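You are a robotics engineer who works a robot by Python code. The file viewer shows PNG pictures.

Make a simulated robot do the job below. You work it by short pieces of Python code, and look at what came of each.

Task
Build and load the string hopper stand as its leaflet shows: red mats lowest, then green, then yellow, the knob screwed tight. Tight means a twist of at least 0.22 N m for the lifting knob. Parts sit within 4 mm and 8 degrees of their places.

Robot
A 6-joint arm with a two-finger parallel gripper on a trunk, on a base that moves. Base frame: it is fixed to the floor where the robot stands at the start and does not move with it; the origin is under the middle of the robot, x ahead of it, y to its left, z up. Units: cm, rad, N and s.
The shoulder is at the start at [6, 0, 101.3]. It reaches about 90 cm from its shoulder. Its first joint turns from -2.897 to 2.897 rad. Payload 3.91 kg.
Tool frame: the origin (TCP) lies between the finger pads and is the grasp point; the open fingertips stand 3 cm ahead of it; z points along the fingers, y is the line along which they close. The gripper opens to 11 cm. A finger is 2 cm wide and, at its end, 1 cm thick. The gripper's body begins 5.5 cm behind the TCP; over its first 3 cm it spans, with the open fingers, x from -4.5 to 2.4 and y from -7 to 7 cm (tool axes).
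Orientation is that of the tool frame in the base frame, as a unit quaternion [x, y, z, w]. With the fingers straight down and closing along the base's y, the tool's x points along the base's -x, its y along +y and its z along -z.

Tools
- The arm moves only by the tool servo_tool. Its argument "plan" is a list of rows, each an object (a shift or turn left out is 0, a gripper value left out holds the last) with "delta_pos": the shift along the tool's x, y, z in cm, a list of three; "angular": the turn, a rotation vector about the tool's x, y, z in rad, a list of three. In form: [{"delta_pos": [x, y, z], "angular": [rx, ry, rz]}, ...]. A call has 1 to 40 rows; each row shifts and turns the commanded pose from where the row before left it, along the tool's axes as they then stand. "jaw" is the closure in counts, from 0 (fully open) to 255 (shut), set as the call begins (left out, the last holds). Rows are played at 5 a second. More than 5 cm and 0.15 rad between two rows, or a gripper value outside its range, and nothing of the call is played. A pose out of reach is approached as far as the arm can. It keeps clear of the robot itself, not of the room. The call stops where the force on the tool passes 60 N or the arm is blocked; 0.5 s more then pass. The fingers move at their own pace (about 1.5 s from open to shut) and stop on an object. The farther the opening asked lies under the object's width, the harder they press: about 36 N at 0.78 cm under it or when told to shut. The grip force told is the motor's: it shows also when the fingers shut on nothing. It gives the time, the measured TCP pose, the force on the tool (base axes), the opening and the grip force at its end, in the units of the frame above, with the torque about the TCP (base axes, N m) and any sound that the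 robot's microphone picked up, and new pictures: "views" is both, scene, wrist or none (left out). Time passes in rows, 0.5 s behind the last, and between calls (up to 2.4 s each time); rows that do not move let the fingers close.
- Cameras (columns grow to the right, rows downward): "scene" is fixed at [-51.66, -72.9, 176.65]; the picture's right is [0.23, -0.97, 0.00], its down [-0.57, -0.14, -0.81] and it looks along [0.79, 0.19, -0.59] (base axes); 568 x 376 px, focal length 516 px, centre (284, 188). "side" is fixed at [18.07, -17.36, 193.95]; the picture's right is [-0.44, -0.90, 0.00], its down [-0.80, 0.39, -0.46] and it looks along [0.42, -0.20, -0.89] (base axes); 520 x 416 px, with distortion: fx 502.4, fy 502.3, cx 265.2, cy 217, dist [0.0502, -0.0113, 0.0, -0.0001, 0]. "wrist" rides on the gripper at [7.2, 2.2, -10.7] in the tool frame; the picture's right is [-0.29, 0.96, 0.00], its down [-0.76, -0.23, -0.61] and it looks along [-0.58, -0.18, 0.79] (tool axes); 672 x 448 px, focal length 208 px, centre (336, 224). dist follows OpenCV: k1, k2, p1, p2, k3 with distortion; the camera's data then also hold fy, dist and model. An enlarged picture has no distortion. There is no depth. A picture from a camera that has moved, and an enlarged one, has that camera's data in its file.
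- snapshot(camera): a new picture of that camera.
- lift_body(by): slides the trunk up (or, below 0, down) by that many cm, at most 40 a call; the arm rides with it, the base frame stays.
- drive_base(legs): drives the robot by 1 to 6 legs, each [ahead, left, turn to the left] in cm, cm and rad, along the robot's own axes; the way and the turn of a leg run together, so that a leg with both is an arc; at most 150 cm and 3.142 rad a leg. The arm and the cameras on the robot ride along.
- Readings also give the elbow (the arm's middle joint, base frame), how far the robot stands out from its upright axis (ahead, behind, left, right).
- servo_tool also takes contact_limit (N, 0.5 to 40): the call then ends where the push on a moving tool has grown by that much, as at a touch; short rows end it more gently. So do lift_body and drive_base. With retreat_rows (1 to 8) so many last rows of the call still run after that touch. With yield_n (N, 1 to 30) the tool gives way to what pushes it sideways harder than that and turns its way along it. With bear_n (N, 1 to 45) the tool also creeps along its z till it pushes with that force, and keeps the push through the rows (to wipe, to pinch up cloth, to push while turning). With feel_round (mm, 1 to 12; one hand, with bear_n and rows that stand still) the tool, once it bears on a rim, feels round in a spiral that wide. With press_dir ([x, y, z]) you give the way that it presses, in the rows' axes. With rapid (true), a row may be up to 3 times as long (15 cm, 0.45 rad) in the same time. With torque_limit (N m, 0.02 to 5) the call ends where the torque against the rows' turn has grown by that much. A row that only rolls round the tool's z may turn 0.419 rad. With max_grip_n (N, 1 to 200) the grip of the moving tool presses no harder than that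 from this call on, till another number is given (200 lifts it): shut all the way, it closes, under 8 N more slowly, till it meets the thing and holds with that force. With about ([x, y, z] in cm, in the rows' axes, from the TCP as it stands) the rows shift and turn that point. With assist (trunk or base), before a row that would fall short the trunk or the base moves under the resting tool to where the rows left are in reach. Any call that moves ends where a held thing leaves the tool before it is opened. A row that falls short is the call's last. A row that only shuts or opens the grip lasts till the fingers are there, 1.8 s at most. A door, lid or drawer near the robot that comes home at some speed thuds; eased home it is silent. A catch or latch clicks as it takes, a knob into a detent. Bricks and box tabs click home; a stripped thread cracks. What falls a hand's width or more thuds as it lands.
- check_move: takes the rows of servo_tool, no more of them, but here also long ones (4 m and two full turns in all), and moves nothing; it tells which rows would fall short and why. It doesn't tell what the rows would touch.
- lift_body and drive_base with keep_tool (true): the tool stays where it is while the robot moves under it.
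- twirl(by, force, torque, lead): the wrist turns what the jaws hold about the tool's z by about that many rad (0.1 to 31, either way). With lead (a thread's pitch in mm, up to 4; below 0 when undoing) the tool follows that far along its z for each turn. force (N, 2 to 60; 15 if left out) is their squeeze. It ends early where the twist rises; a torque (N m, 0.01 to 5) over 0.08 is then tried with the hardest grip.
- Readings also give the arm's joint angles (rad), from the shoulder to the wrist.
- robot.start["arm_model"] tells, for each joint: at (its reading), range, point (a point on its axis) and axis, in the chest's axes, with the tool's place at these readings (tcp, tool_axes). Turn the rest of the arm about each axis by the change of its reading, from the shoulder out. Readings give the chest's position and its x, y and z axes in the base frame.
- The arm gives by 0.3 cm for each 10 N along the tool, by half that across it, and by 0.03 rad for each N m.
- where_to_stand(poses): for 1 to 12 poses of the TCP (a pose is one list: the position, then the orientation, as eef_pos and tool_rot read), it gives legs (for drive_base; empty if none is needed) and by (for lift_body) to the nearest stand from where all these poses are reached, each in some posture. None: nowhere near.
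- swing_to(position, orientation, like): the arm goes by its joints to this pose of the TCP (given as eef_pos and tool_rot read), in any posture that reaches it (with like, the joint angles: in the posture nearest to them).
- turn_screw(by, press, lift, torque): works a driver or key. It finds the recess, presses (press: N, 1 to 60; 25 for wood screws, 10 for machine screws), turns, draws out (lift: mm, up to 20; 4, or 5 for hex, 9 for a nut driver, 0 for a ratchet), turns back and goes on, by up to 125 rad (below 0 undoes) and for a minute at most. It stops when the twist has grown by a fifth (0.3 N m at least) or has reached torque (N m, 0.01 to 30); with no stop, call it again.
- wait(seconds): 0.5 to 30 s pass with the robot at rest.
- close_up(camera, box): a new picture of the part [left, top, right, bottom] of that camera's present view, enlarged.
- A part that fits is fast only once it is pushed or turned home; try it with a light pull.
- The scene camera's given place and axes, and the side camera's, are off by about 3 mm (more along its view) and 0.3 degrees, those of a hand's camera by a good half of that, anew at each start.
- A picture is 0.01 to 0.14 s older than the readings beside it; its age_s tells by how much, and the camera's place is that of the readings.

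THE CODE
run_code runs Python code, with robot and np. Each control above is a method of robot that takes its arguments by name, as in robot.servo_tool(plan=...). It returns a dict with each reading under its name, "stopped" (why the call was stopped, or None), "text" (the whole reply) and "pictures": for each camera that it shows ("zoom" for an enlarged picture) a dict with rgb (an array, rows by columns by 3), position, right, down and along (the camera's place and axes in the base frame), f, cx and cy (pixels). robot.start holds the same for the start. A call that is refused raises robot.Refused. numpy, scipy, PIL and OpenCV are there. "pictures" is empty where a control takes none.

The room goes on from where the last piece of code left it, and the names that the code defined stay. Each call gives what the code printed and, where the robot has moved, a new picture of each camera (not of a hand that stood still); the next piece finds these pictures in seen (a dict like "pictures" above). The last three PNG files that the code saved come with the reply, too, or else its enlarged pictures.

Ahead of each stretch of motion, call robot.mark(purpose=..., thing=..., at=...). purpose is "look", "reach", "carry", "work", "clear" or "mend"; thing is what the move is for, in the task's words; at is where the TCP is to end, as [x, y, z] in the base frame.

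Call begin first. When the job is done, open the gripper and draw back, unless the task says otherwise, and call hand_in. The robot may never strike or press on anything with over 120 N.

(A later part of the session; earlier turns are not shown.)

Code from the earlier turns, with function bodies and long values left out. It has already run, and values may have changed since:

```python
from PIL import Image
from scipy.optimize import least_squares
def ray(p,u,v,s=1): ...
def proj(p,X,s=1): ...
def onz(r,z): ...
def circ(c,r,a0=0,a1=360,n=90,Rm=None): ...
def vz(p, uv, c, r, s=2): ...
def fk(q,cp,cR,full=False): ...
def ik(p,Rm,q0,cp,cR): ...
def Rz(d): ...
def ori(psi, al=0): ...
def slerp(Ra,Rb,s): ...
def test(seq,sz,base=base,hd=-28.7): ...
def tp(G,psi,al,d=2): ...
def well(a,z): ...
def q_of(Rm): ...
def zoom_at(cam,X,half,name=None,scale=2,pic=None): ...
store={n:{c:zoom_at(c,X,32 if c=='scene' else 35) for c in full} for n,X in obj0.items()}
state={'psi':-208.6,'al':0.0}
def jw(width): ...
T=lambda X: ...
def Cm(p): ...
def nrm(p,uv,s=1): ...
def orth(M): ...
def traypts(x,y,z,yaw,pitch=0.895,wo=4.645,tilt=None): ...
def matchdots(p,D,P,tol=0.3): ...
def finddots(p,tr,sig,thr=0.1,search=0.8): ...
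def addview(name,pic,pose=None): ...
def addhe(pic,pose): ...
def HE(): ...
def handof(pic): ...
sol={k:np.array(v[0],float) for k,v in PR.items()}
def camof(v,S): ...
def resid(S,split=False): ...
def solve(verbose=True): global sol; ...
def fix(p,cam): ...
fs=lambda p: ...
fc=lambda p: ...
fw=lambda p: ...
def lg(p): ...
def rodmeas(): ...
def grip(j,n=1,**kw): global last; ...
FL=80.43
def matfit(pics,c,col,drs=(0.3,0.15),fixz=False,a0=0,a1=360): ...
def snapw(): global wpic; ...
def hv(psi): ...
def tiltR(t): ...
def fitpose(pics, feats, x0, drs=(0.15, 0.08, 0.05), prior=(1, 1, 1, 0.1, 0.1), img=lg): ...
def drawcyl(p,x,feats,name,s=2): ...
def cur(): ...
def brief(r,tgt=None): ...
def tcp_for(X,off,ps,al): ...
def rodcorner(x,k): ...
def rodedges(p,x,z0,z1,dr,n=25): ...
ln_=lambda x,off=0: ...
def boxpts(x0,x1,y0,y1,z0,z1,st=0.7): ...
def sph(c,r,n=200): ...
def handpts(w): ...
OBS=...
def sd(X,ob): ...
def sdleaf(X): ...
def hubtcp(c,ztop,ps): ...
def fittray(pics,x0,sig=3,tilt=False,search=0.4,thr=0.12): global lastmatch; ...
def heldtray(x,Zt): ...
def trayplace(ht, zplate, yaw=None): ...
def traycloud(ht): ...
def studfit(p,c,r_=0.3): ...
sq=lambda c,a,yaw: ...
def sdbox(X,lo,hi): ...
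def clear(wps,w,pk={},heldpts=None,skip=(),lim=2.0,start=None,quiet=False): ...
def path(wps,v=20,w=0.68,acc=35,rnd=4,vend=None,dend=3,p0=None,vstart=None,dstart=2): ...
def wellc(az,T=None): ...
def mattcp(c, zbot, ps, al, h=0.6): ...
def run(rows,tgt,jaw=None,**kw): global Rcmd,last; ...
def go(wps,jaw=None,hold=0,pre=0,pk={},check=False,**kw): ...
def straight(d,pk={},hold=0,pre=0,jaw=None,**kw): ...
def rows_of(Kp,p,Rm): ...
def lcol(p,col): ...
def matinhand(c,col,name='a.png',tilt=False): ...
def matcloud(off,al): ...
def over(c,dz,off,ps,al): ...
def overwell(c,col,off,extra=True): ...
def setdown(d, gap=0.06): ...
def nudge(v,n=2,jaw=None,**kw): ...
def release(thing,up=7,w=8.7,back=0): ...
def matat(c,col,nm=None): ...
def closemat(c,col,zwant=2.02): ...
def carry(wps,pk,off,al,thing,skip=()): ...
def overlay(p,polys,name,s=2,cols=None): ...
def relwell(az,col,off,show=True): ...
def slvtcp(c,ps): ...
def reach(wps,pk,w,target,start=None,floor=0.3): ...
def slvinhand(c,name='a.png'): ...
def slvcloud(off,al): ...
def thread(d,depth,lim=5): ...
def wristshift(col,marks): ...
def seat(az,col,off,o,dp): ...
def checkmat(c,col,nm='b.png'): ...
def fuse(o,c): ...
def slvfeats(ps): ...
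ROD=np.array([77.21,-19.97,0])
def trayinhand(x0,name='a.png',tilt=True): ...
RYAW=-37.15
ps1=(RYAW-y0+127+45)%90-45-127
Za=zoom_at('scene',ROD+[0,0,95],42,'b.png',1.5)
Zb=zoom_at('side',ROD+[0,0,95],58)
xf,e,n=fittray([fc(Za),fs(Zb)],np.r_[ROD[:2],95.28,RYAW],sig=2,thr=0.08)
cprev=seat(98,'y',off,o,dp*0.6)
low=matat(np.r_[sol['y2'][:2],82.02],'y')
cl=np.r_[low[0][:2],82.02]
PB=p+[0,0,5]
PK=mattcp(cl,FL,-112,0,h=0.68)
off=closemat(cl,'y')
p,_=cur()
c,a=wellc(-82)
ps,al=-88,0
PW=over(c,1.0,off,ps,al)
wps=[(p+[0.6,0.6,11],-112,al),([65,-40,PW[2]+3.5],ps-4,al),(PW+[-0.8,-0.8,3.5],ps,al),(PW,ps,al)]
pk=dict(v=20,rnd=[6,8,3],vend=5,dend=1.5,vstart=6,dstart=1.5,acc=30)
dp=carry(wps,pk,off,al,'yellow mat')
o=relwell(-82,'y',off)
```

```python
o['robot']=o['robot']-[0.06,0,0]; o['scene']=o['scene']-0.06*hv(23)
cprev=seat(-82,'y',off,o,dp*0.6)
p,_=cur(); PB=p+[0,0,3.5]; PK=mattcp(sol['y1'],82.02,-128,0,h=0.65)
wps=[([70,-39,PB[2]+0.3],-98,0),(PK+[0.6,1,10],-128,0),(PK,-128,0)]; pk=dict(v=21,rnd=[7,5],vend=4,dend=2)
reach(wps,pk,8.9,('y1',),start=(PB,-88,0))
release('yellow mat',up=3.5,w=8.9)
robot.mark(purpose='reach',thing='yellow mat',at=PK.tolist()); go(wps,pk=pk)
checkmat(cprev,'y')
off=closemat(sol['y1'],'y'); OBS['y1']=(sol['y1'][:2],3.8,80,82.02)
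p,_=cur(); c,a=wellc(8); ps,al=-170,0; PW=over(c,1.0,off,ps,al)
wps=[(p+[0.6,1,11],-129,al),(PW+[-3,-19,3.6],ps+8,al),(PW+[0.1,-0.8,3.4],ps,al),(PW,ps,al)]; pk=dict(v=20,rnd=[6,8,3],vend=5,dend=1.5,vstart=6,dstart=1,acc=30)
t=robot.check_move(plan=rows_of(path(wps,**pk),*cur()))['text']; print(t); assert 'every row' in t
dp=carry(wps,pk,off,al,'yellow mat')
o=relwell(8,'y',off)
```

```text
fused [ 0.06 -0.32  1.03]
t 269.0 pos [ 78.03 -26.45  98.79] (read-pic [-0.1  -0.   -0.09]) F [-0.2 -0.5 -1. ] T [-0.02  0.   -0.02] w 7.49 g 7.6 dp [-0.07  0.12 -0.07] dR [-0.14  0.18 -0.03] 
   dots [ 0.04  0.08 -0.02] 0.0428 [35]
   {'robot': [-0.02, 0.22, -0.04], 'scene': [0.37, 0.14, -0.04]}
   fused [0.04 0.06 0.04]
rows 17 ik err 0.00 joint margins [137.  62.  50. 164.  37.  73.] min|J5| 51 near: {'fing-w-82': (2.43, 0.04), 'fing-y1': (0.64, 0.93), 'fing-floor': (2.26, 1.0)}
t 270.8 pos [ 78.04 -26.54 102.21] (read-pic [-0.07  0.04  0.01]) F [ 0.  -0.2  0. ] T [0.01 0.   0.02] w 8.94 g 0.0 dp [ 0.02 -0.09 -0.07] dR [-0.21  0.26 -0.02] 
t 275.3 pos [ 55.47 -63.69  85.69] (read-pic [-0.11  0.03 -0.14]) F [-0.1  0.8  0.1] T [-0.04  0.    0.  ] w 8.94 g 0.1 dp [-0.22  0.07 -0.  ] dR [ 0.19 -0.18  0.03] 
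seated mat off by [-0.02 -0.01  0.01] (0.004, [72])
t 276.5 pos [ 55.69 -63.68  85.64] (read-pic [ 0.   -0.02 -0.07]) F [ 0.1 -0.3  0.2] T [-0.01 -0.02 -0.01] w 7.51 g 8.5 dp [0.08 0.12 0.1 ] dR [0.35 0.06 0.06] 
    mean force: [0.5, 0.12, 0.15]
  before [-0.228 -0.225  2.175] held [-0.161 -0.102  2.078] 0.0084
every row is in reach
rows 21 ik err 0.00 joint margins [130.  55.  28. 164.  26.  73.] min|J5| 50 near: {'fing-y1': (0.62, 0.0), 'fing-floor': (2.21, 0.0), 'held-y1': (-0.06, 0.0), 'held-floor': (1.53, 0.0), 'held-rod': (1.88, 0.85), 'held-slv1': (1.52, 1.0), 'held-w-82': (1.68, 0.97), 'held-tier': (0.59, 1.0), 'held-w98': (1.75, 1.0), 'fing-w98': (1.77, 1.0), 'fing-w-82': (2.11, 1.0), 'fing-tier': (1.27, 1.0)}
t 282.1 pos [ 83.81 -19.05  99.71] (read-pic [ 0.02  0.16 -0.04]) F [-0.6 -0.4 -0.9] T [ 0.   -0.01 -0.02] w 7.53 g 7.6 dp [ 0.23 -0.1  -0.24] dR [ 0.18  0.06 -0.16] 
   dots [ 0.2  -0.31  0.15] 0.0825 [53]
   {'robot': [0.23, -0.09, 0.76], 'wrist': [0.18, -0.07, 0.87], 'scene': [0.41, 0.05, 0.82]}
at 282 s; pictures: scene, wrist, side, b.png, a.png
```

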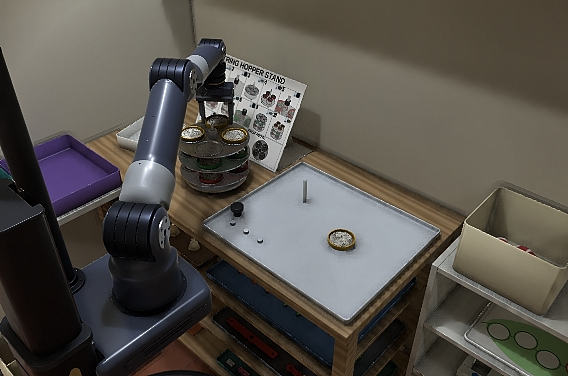

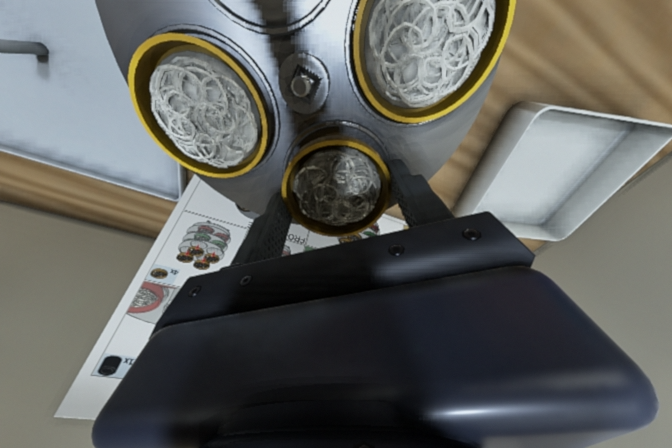

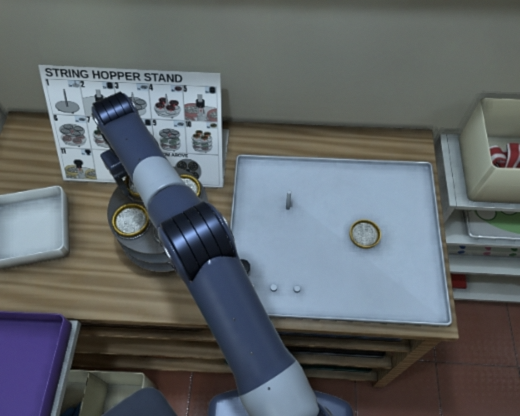

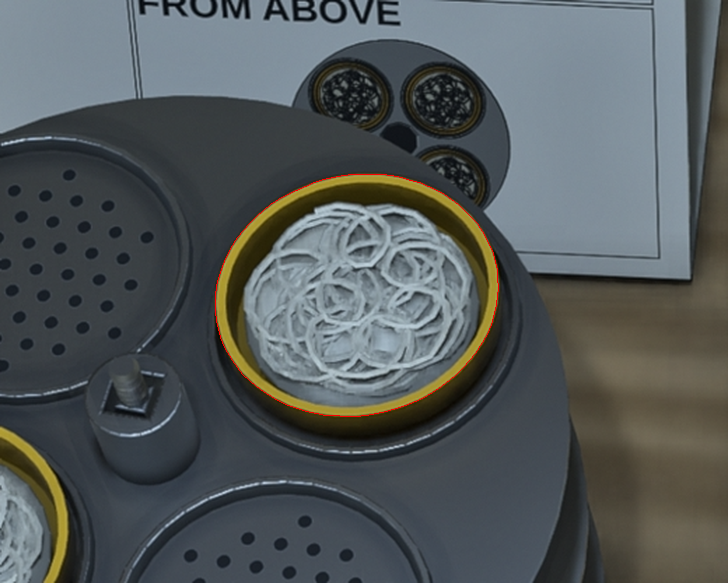

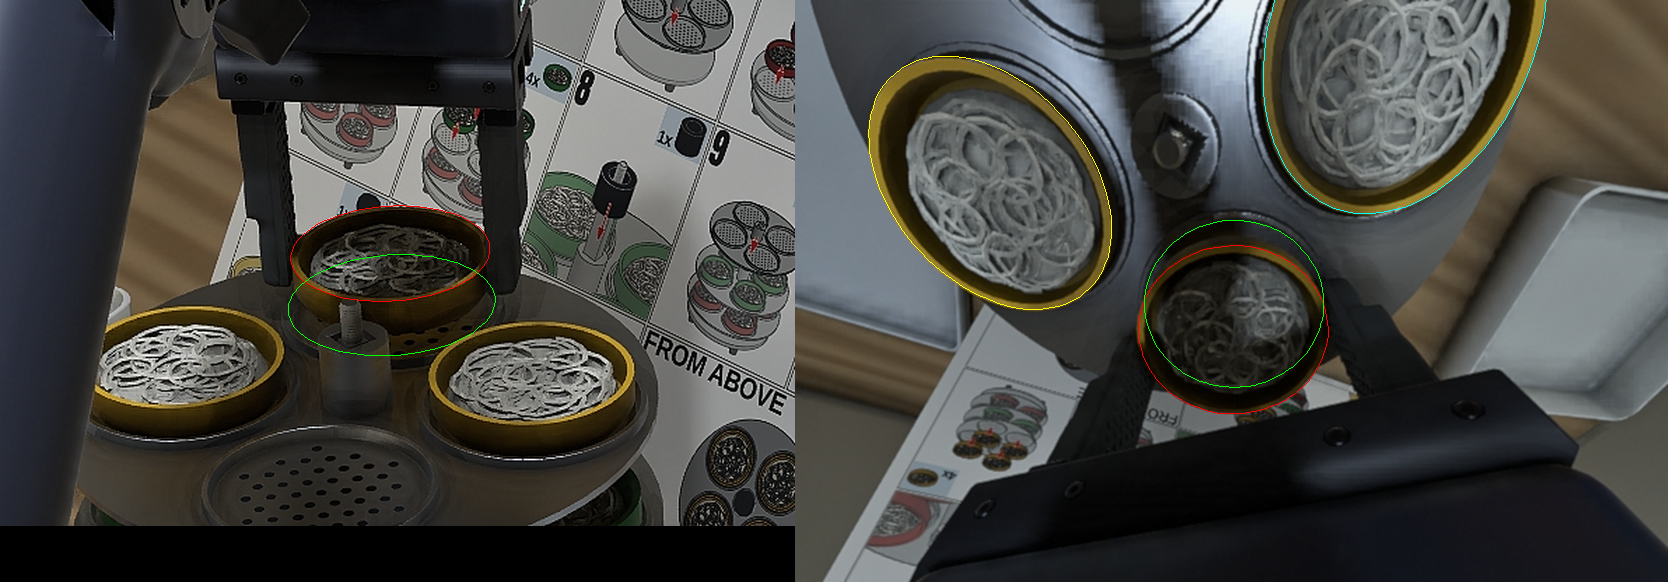

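```python
print(cur()[0], state, off, dp)
print(o)
print(OBS)
```

```text
[ 83.812 -19.051  99.711] {'psi': np.float64(-170.0), 'al': np.float64(0.0)} [-0.161 -0.102  2.078] [ 0.233 -0.098 -0.24 ]
{'robot': array([ 0.231, -0.092,  0.76 ]), 'wrist': array([ 0.18 , -0.069,  0.874]), 'scene': array([0.409, 0.047, 0.817])}
{'rod': (array([ 77.19, -19.98]), 0.85, 82, 99.4), 'base': (array([ 77.19, -19.98]), 9.9, 80, 82.43), 'knob': (array([ 60.4 , -32.43]), 1.9, 80, 83.85), 'slv1': (array([ 77.21, -19.97]), 1.3, 82, 97.98), 'y1': (array([ 55.69 , -63.767]), 3.8, 80, 82.02), 'peg0': (array([ 55.95, -32.4 ]), 0.8, 80, 81.4), 'peg1': (array([ 53.27, -37.2 ]), 0.8, 80, 81.4), 'peg2': (array([ 50.55, -42.  ]), 0.8, 80, 81.4), 'tier': (array([ 77.21, -19.97]), 11.15, 82, 95.68), 'pin': (array([ 71.273, -50.222]), 0.56, 80, 88.4), 'w98': (array([ 76.28 , -13.418]), 3.8, 84, np.float64(96.87290263139349)), 'w-82': (array([ 78.147, -26.502]), 3.8, 84, np.float64(96.87290263139349))}
at 282 s; pictures: none, as the robot has not moved
```

```python
cprev=seat(8,'y',off,o,dp*0.6)
```

```text
fused [ 0.18 -0.06  0.85]
t 283.4 pos [ 83.58 -19.01  99.05] (read-pic [-0.06  0.11 -0.16]) F [-0.4 -0.5  0.6] T [ 0.02 -0.01  0.01] w 7.53 g 7.1 dp [-0.08 -0.    0.16] dR [ 0.22  0.02 -0.18] 
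   dots [-0.12  0.34  0.  ] 0.0845 [56]
   {'robot': [0.0, -0.05, 0.1], 'wrist': [-0.07, 0.05, 0.11], 'scene': [0.21, 0.1, 0.1]}
   fused [-0.04  0.01  0.13]
at 283 s; pictures: scene, wrist, side, a.png
```

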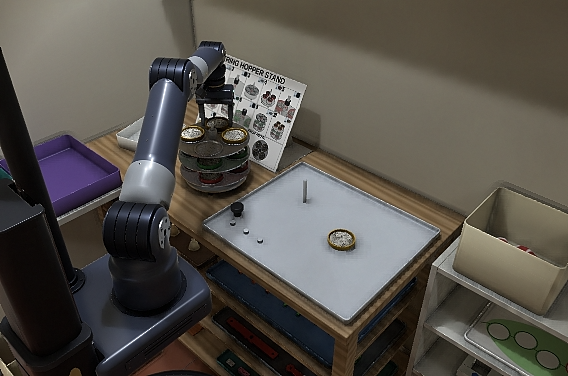

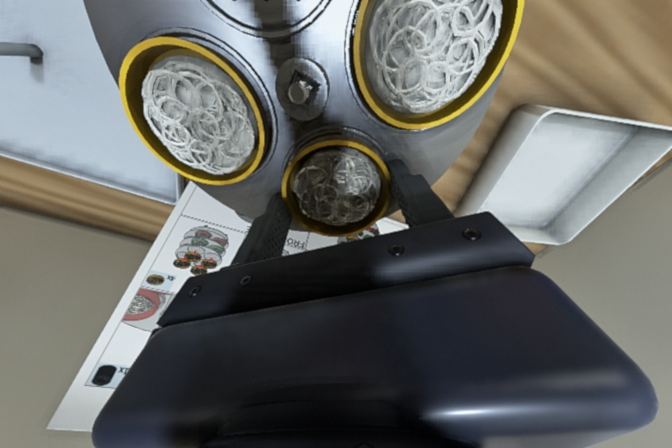

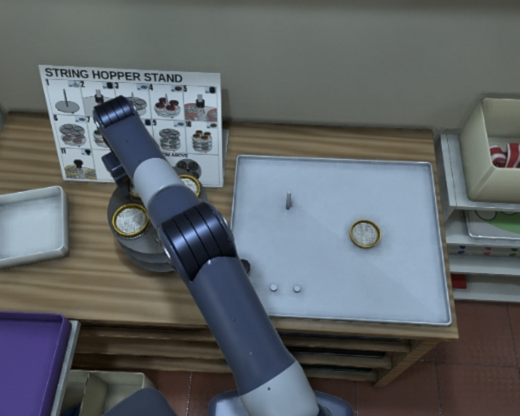

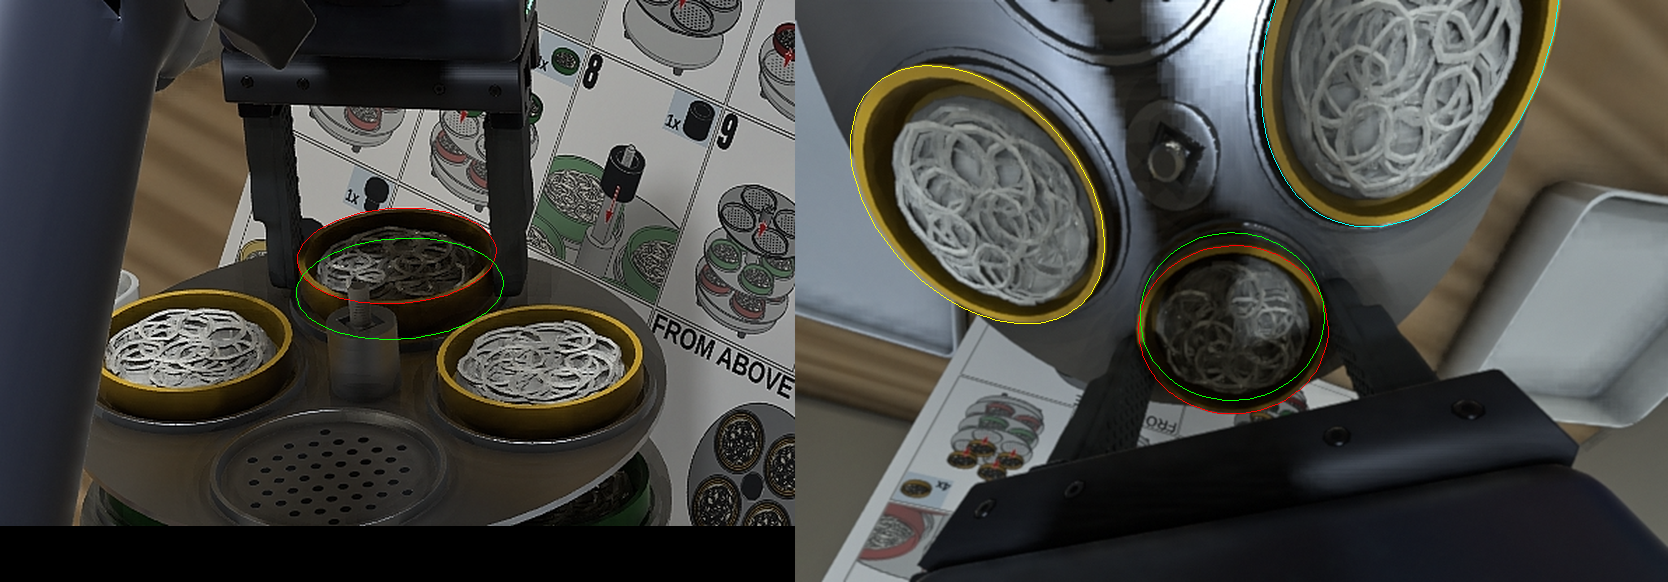

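```python
low=matat(np.r_[sol['y1'][:2],82.02],'y'); cl=np.r_[low[0][:2],82.02]; OBS['y1']=(cl[:2],3.8,80,82.02); print(low)
p=cur()[0]; PB=p+[0,0,3.5]
ps=-165
PK=mattcp(cl,FL,ps,0,h=0.68)
wps=[([81,-37,PB[2]],-169,0),(PK+[0.6,1,10],ps,0),(PK,ps,0)]
print(PK,PB)
```

```text
(array([ 55.683, -63.767,  82.02 ]), 0.008, [72, 72])
[ 55.683 -63.767  84.13 ] [ 83.58  -19.013 102.549]
at 283 s; pictures: 928_zoom.png, 929_zoom.png
```

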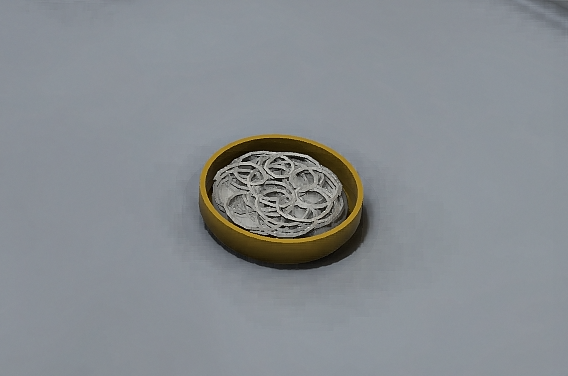

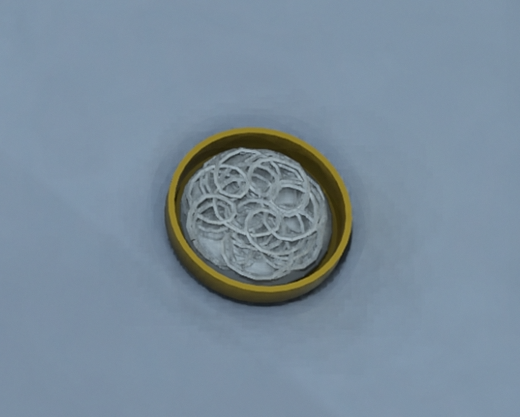

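```python
pk=dict(v=22,rnd=[8,6],vend=6,dend=2.5)
reach(wps,pk,8.8,('y1',),start=(PB,-170,0))
release('yellow mat',up=3.5,w=8.8)
robot.mark(purpose='reach',thing='yellow mat',at=PK.tolist())
go(wps,pk=pk,hold=1)
checkmat(cprev,'y')
```

```text
rows 19 ik err 0.00 joint margins [130.  56.  27. 164.  26. 110.] min|J5| 49 near: {'fing-w-82': (2.27, 0.29), 'fing-y1': (0.54, 0.95), 'fing-floor': (0.7, 1.0)}
t 285.1 pos [ 83.61 -18.96 102.53] (read-pic [-0.17 -0.04 -0.02]) F [ 0.   0.6 -0.3] T [ 0.01 -0.01  0.04] w 8.81 g 0.0 dp [ 0.03  0.05 -0.02] dR [-0.31  0.02 -0.09] 
t 289.9 pos [ 55.6  -63.82  84.09] (read-pic [-0.18 -0.1  -0.07]) F [ 0.8  0.3 -0.8] T [-0.01  0.   -0.01] w 8.81 g 0.1 dp [-0.08 -0.05 -0.04] dR [-0.01 -0.08 -0.07] 
seated mat off by [-0.11 -0.01 -0.03] (0.007, [29, 72])
at 290 s; pictures: scene, wrist, side, b.png
```

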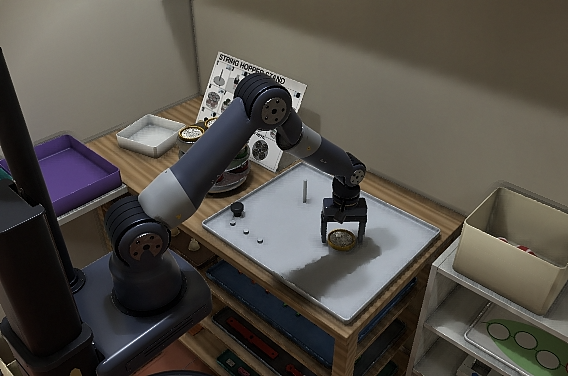

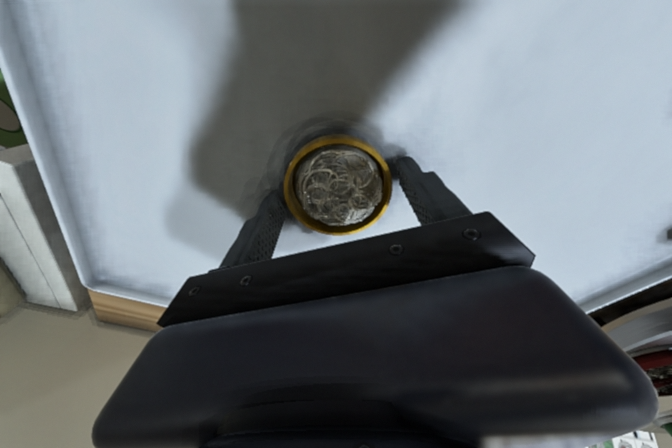

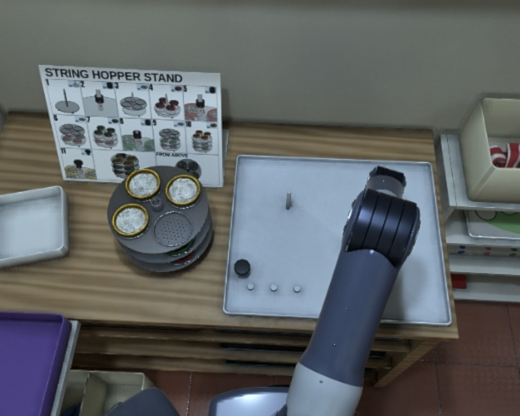

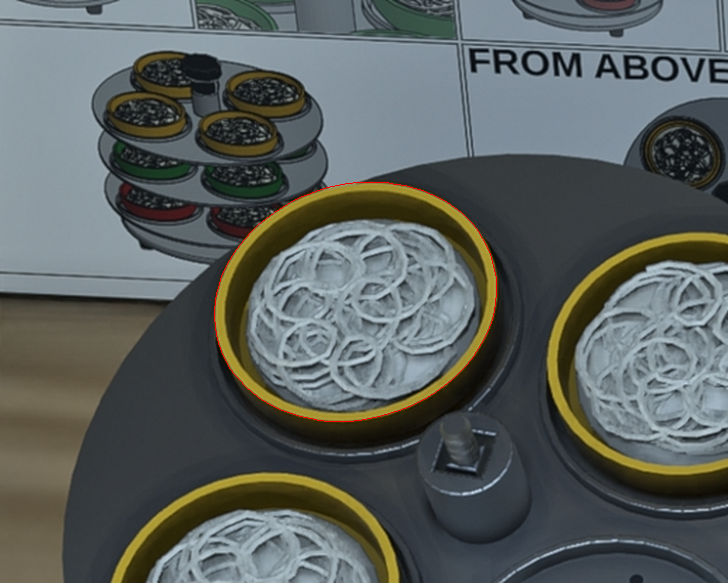

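```python
KN=np.array([60.41,-32.43,83.8])
store['knob2']=[zoom_at('side',KN-[0,0,1],22),zoom_at('scene',KN-[0,0,1],22)]
store['stud2']=[zoom_at('side',[77.21,-19.97,98.5],22),zoom_at('scene',[77.21,-19.97,98.5],22)]
def mont(ims,name):
    ims=[Image.fromarray(i) if isinstance(i,np.ndarray) else i for i in ims]
    M=Image.new('RGB',(sum(i.width for i in ims),max(i.height for i in ims))); x0=0
    for i in ims: M.paste(i,(x0,0)); x0+=i.width
    M.save(name)
def br(a,g=0.55): return (255*(a/255.)**g).astype(np.uint8)
mont([Image.fromarray(br(z['rgb'])).resize((int(z['rgb'].shape[1]*1.6),int(z['rgb'].shape[0]*1.6)),Image.LANCZOS) for z in store['knob2']],'a.png')
mont([br(z['rgb'],0.7) for z in store['stud2']],'b.png')
Z=robot.close_up(camera='side',box=[55,140,125,190])['pictures']['zoom']
Image.fromarray(Z['rgb']).resize((1040,int(1040*Z['rgb'].shape[0]/Z['rgb'].shape[1])),Image.LANCZOS).save('c.png')
```

```text
at 290 s; pictures: a.png, b.png, c.png
```

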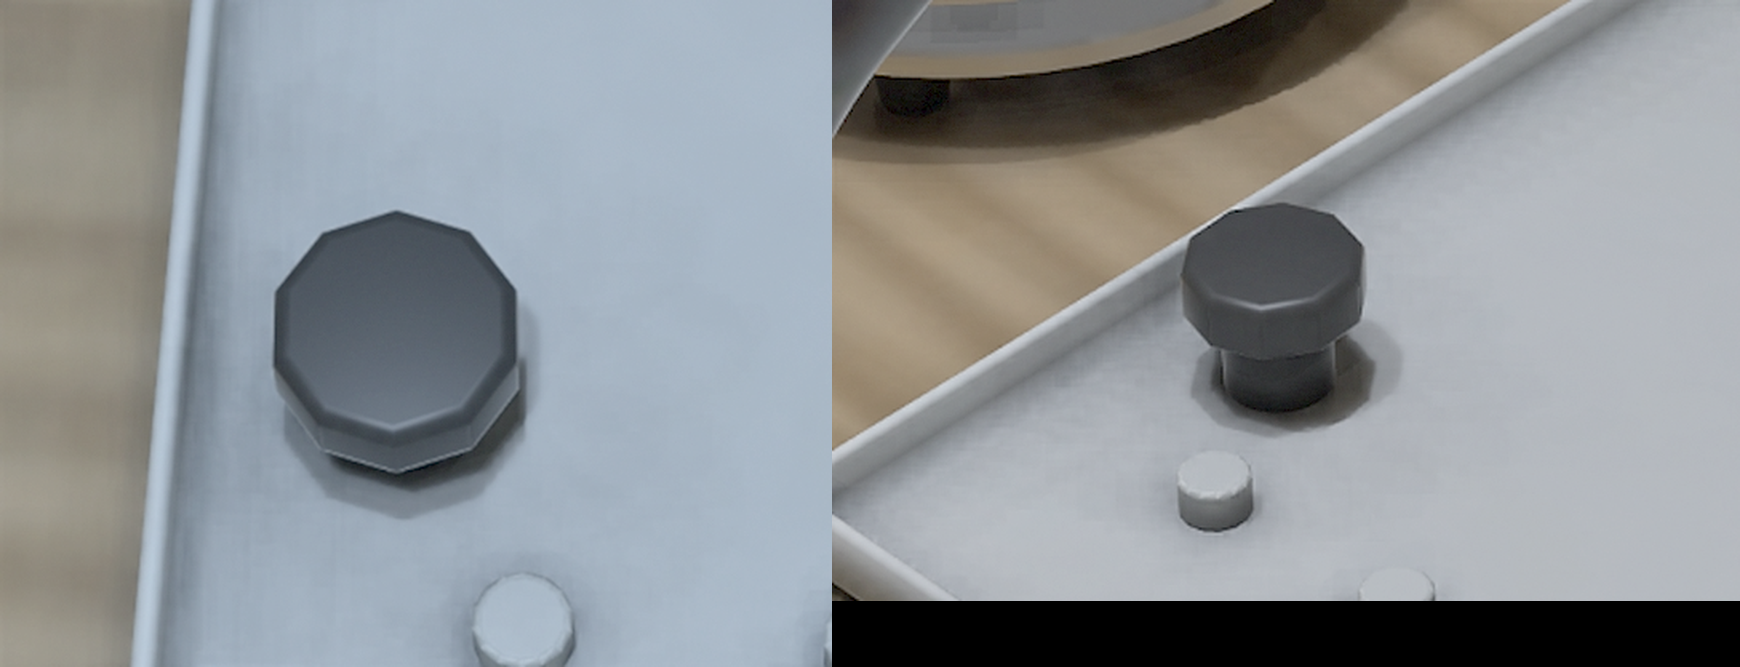

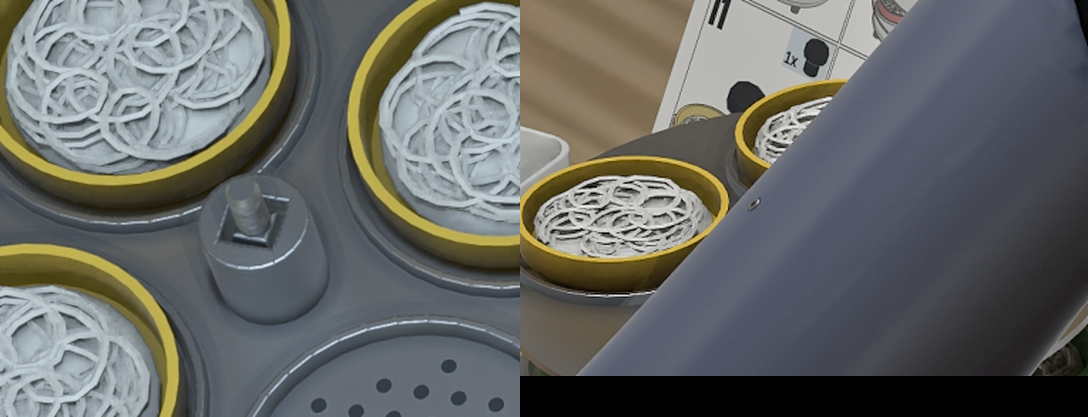

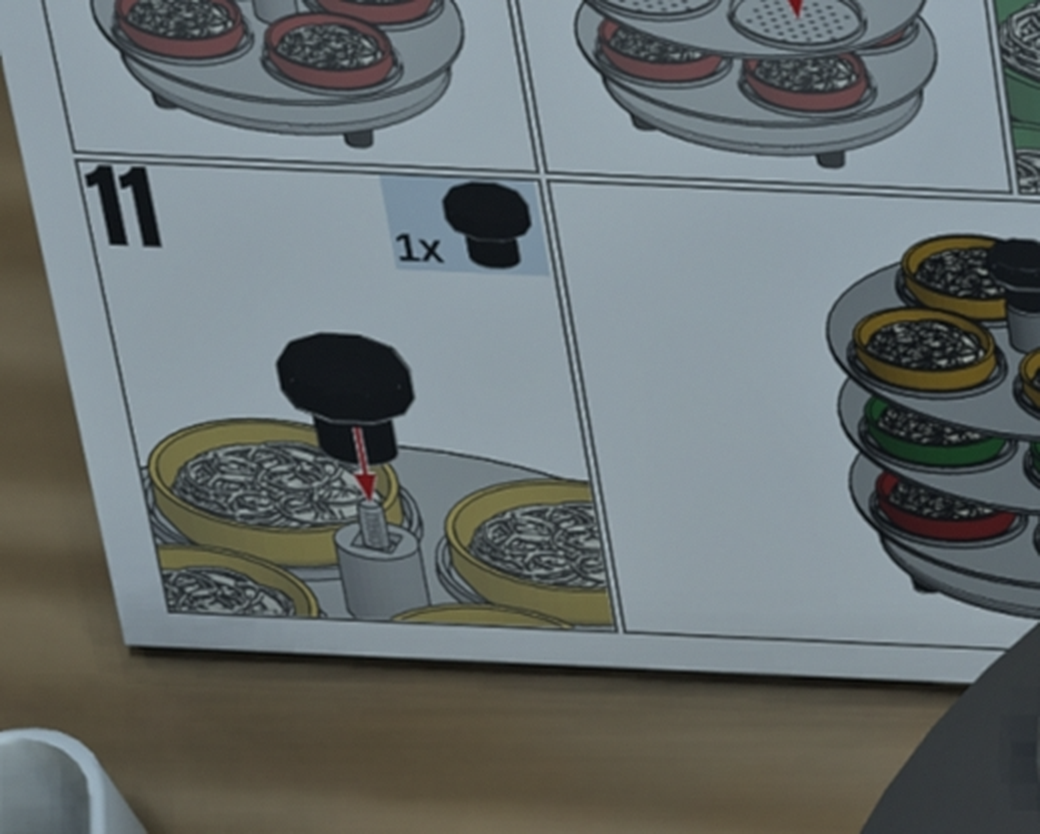

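```python
off=closemat(cl,'y'); del OBS['y1']
c=wellc(188)[0]; ps=-172
p=cur()[0]; PW=over(c,1.0,off,ps,0); print(c,PW)
wps=[(p+[.6,1,11],-166,0),(np.r_[64,-40,PW[2]+3.8],-170,0),(PW+[-.8,-.8,3.5],ps,0),(PW,ps,0)]
pk=dict(v=20,rnd=[6,8,2.5],vend=4,dend=2,vstart=6,dstart=1)
dp=carry(wps,pk,off,0,'yellow mat'); print(dp)
o=relwell(188,'y',off)
```

```text
t 291.4 pos [ 55.58 -63.73  83.96] (read-pic [-0.08  0.06  0.06]) F [-1.4 -0.7 -0.9] T [ 0.   -0.01  0.01] w 7.50 g 9.2 dp [-0.01  0.07  0.06] dR [ 0.17  0.17 -0.12] 
    mean force: [0.31, 0.21, -0.12]
  before [-0.166 -0.029  2.226] held [-0.3   -0.177  2.134] 0.0243
[ 70.672 -20.894  95.273] [ 70.35  -20.76  100.007]
rows 20 ik err 0.00 joint margins [130.  60.  71. 164.  45. 110.] min|J5| 49 near: {'fing-floor': (0.53, 0.0), 'held-floor': (-0.2, 0.0), 'held-slv1': (1.53, 1.0), 'held-rod': (1.96, 1.0), 'held-w-82': (1.76, 1.0), 'held-tier': (0.59, 1.0), 'held-w98': (1.76, 1.0), 'fing-tier': (1.33, 1.0), 'fing-w98': (2.32, 1.0), 'fing-w-82': (2.45, 1.0)}
t 296.5 pos [ 70.41 -20.84  99.91] (read-pic [-0.03 -0.13  0.01]) F [ 0.2  0.2 -0.3] T [-0.03 -0.01  0.  ] w 7.50 g 7.9 dp [ 0.06 -0.08 -0.09] dR [-0.13  0.04  0.29] 
[ 0.056 -0.078 -0.092]
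   dots [-0.25 -0.24  0.11] 0.0453 [17]
   {'robot': [0.06, -0.08, 0.91], 'scene': [0.4, 0.31, 0.91]}
at 296 s; pictures: scene, wrist, side, a.png
```

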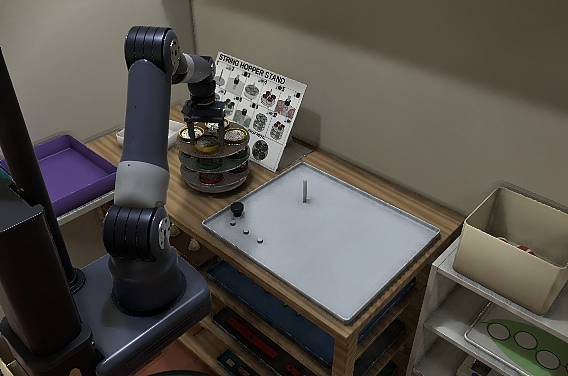

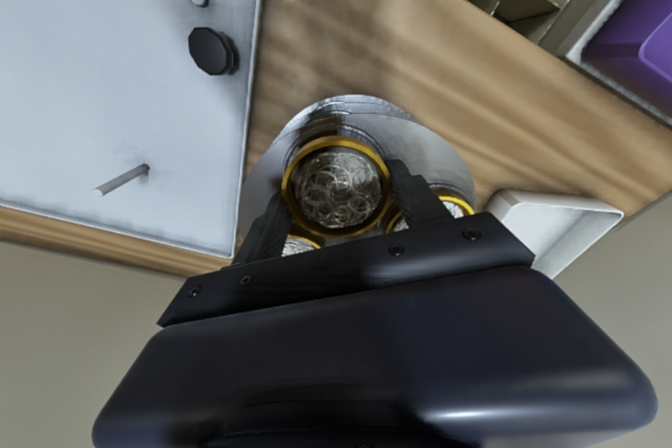

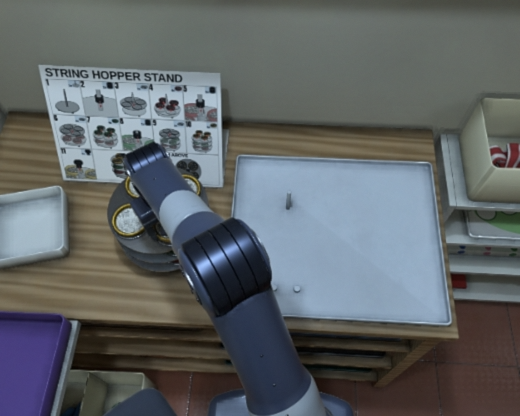

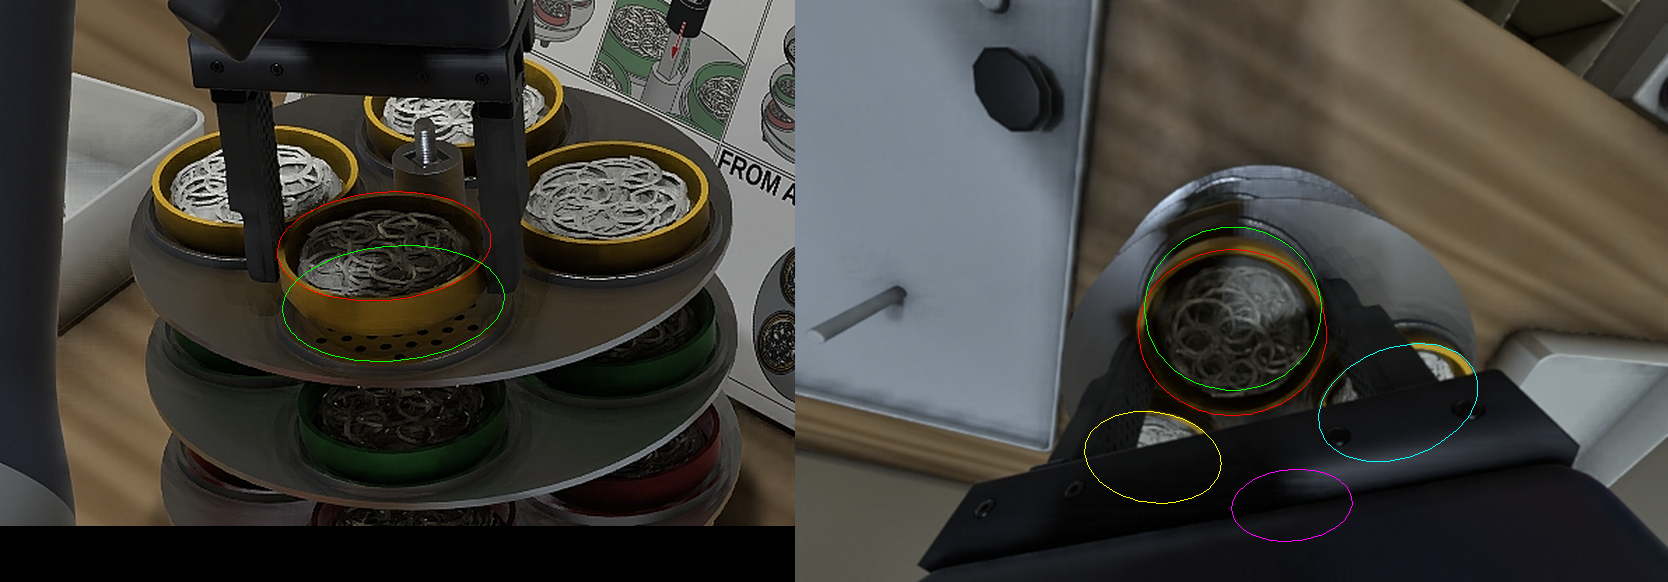

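```python
p,Rm=cur()
for g in ([0,0,2.05],[0.1,-0.1,2.05],[-0.1,-0.1,2.1]):
    print(matinhand(p+Rm@np.array(g),'y'))
```

```text
(array([-0.176, -0.127,  1.962]), array([ 70.613, -20.881,  97.948,   0.   ,   0.   ]), 0.0134)
(array([-0.251, -0.288,  2.273]), array([ 70.71 , -21.031,  97.636,  -0.   ,  -0.   ]), 0.0166)
(array([-0.175, -0.129,  1.966]), array([ 70.612, -20.882,  97.943,   0.   ,   0.   ]), 0.0159)
at 296 s; pictures: a.png
```

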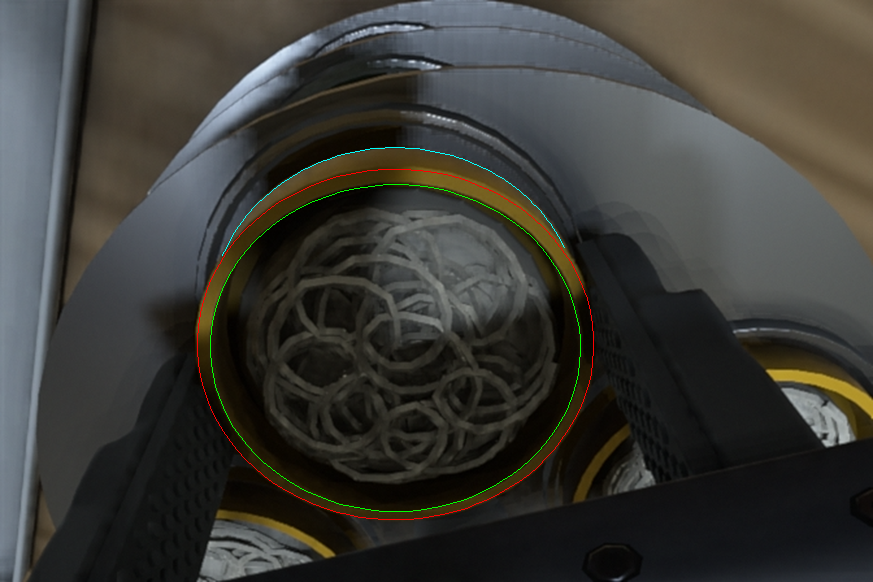

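```python
off=np.array([-0.18,-0.11,1.99])
o=relwell(188,'y',off); print(fuse(o,c))
```

```text
dots [-0.21 -0.2   0.04] 0.0703 [19]
   {'robot': [-0.07, -0.03, 1.05], 'scene': [0.16, 0.22, 1.05]}
   fused [-0.12  0.08  1.12]
[-0.121  0.076  1.124]
at 296 s; pictures: a.png
```

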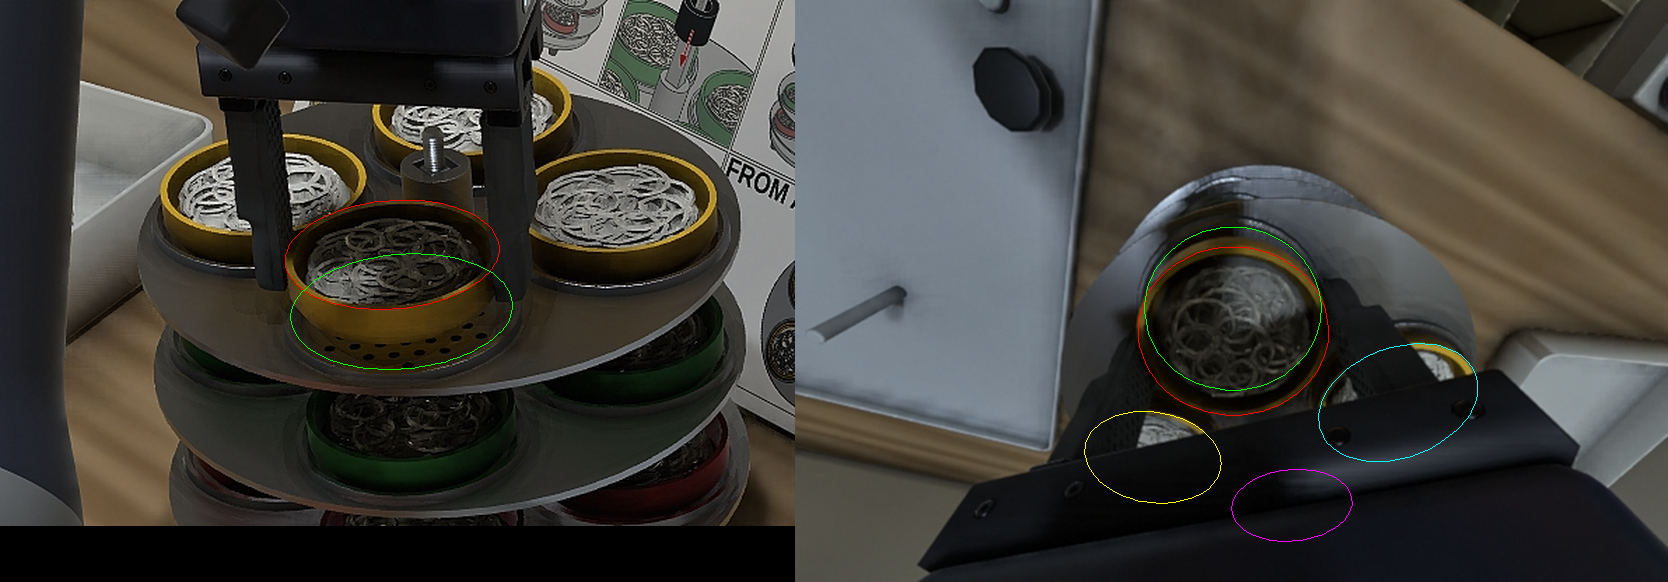

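```python
cprev=seat(188,'y',off,o,dp*0.6)
```

```text
fused [-0.12  0.08  1.12]
t 297.4 pos [ 70.42 -20.75  98.94] (read-pic [-0.23  0.09  0.08]) F [ 0.2  0.3 -0.3] T [-0.02  0.   -0.03] w 7.50 g 8.0 dp [-0.11  0.17  0.09] dR [-0.13 -0.04  0.29] 
   dots [-0.03 -0.27 -0.17] 0.0637 [27]
   {'robot': [-0.06, 0.05, 0.08], 'scene': [0.17, 0.11, 0.08]}
   fused [-0.06  0.02  0.12]
at 297 s; pictures: scene, wrist, side, a.png
```

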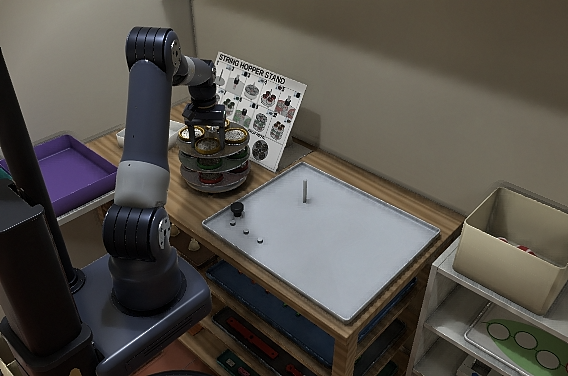

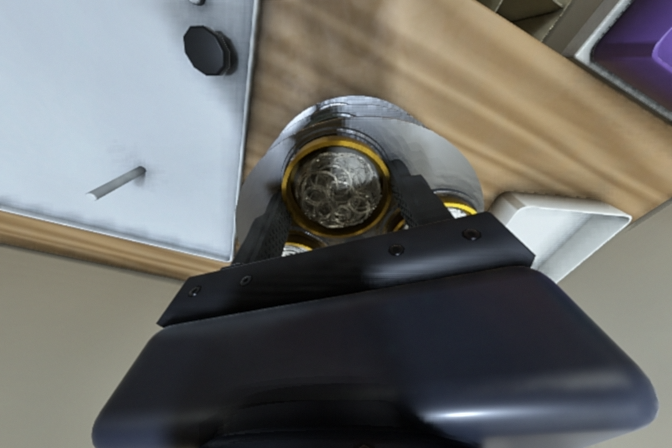

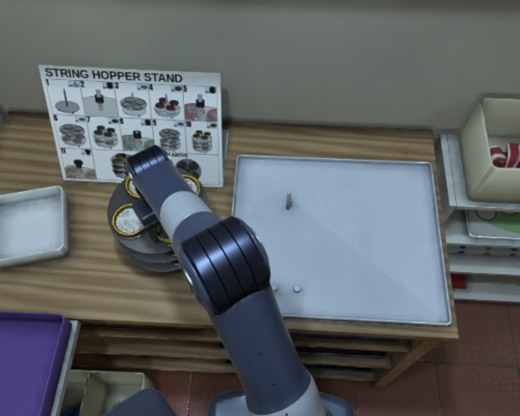

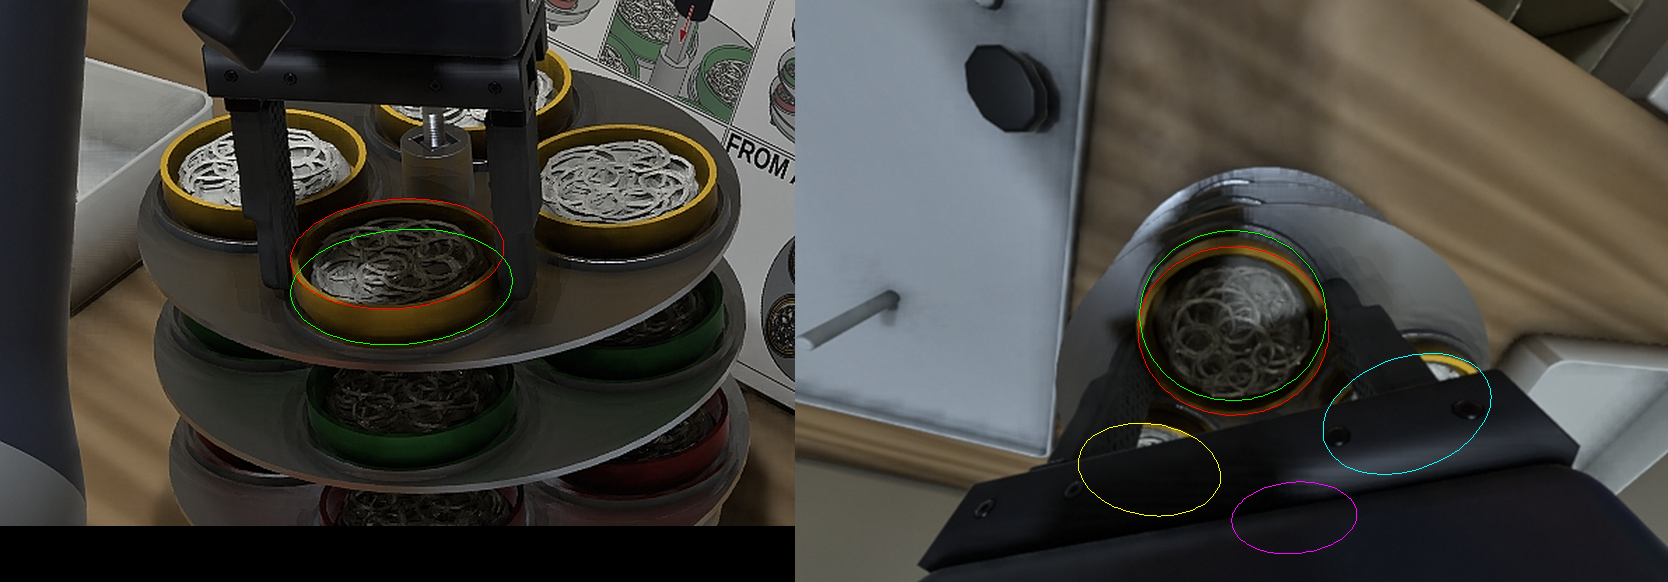

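```python
qs=fs(store['knob2'][0]); qc=fc(store['knob2'][1])
from scipy.ndimage import map_coordinates, gaussian_filter
from scipy.spatial import ConvexHull
def knobpts(x):
    # x: cx,cy,ztop,yaw,Rcorner,thick
    a=np.radians(x[3]+36*np.arange(10)); ring=np.c_[x[0]+x[4]*np.cos(a),x[1]+x[4]*np.sin(a)]
    return np.c_[ring,np.full(10,x[2])],np.c_[ring,np.full(10,x[2]-x[5])]
def P2(q,X): return np.array([proj(q,v) for v in X])
def silres(q,x,pts):
    T,B=knobpts(x); uv=P2(q,np.vstack([T,B])); h=ConvexHull(uv); return (pts@h.equations[:,:2].T+h.equations[:,2]).max(1)
def silpts(q,x,w=6,minresp=6):
    T,B=knobpts(x); uv=P2(q,np.vstack([T,B])); h=ConvexHull(uv); V=uv[h.vertices]; I=gaussian_filter(q['rgb'].astype(float).mean(2),0.8); out=[]
    for a,b in zip(V,np.roll(V,-1,0)):
        L=np.linalg.norm(b-a); t=(b-a)/L; n=np.array([t[1],-t[0]])
        if n@(a-V.mean(0))<0: n=-n
        for s in np.arange(3,L-3,2.):
            ss=np.arange(-w,w+.01,.25); S=a+t*s+ss[:,None]*n; g=np.gradient(map_coordinates(I,[S[:,1],S[:,0]],order=1))*4; i=g.argmax()
            if g[i]>minresp and 0<i<len(ss)-1: out.append(S[i])
    return np.array(out)
X0=onz(ray(qs,397/1.6,211/1.6),83.8); yaw=np.degrees(np.arctan2(X0[1]+32.43,X0[0]-60.41))
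x=np.array([60.41,-32.43,83.8,yaw,1.89,1.3])
for w in (7,4,3):
    A_=[silpts(q,x,w,12) for q in (qs,qc)]
    s=least_squares(lambda y:np.r_[silres(qs,y,A_[0]),silres(qc,y,A_[1])],x,loss='cauchy',f_scale=0.5); x=s.x; print(x,np.median(abs(s.fun)),[len(a) for a in A_])
KX=x.copy(); T,B=knobpts(x)
ims=[overlay(q,[np.vstack([T,T[:1]]),np.vstack([B,B[:1]]),circ(np.r_[x[:2],FL],1.1)],None,1.5) for q in (qs,qc)]
mont(ims,'a.png')
Z=zoom_at('scene',[77.21,-19.97,98.5],9); q=fc(Z)
overlay(q,[circ([77.21,-19.97,99.4],0.4),circ([77.21,-19.97,97.97],1.3)],'b.png',1.6)
```

```text
[ 60.399 -32.376  83.688 -26.003   1.975   1.136] 0.23602492739279057 [130, 100]
[ 60.398 -32.375  83.688 -25.744   1.975   1.138] 0.24090288065553978 [133, 100]
[ 60.4   -32.376  83.687 -25.738   1.975   1.138] 0.2565573278499045 [134, 100]
at 297 s; pictures: a.png, b.png
```

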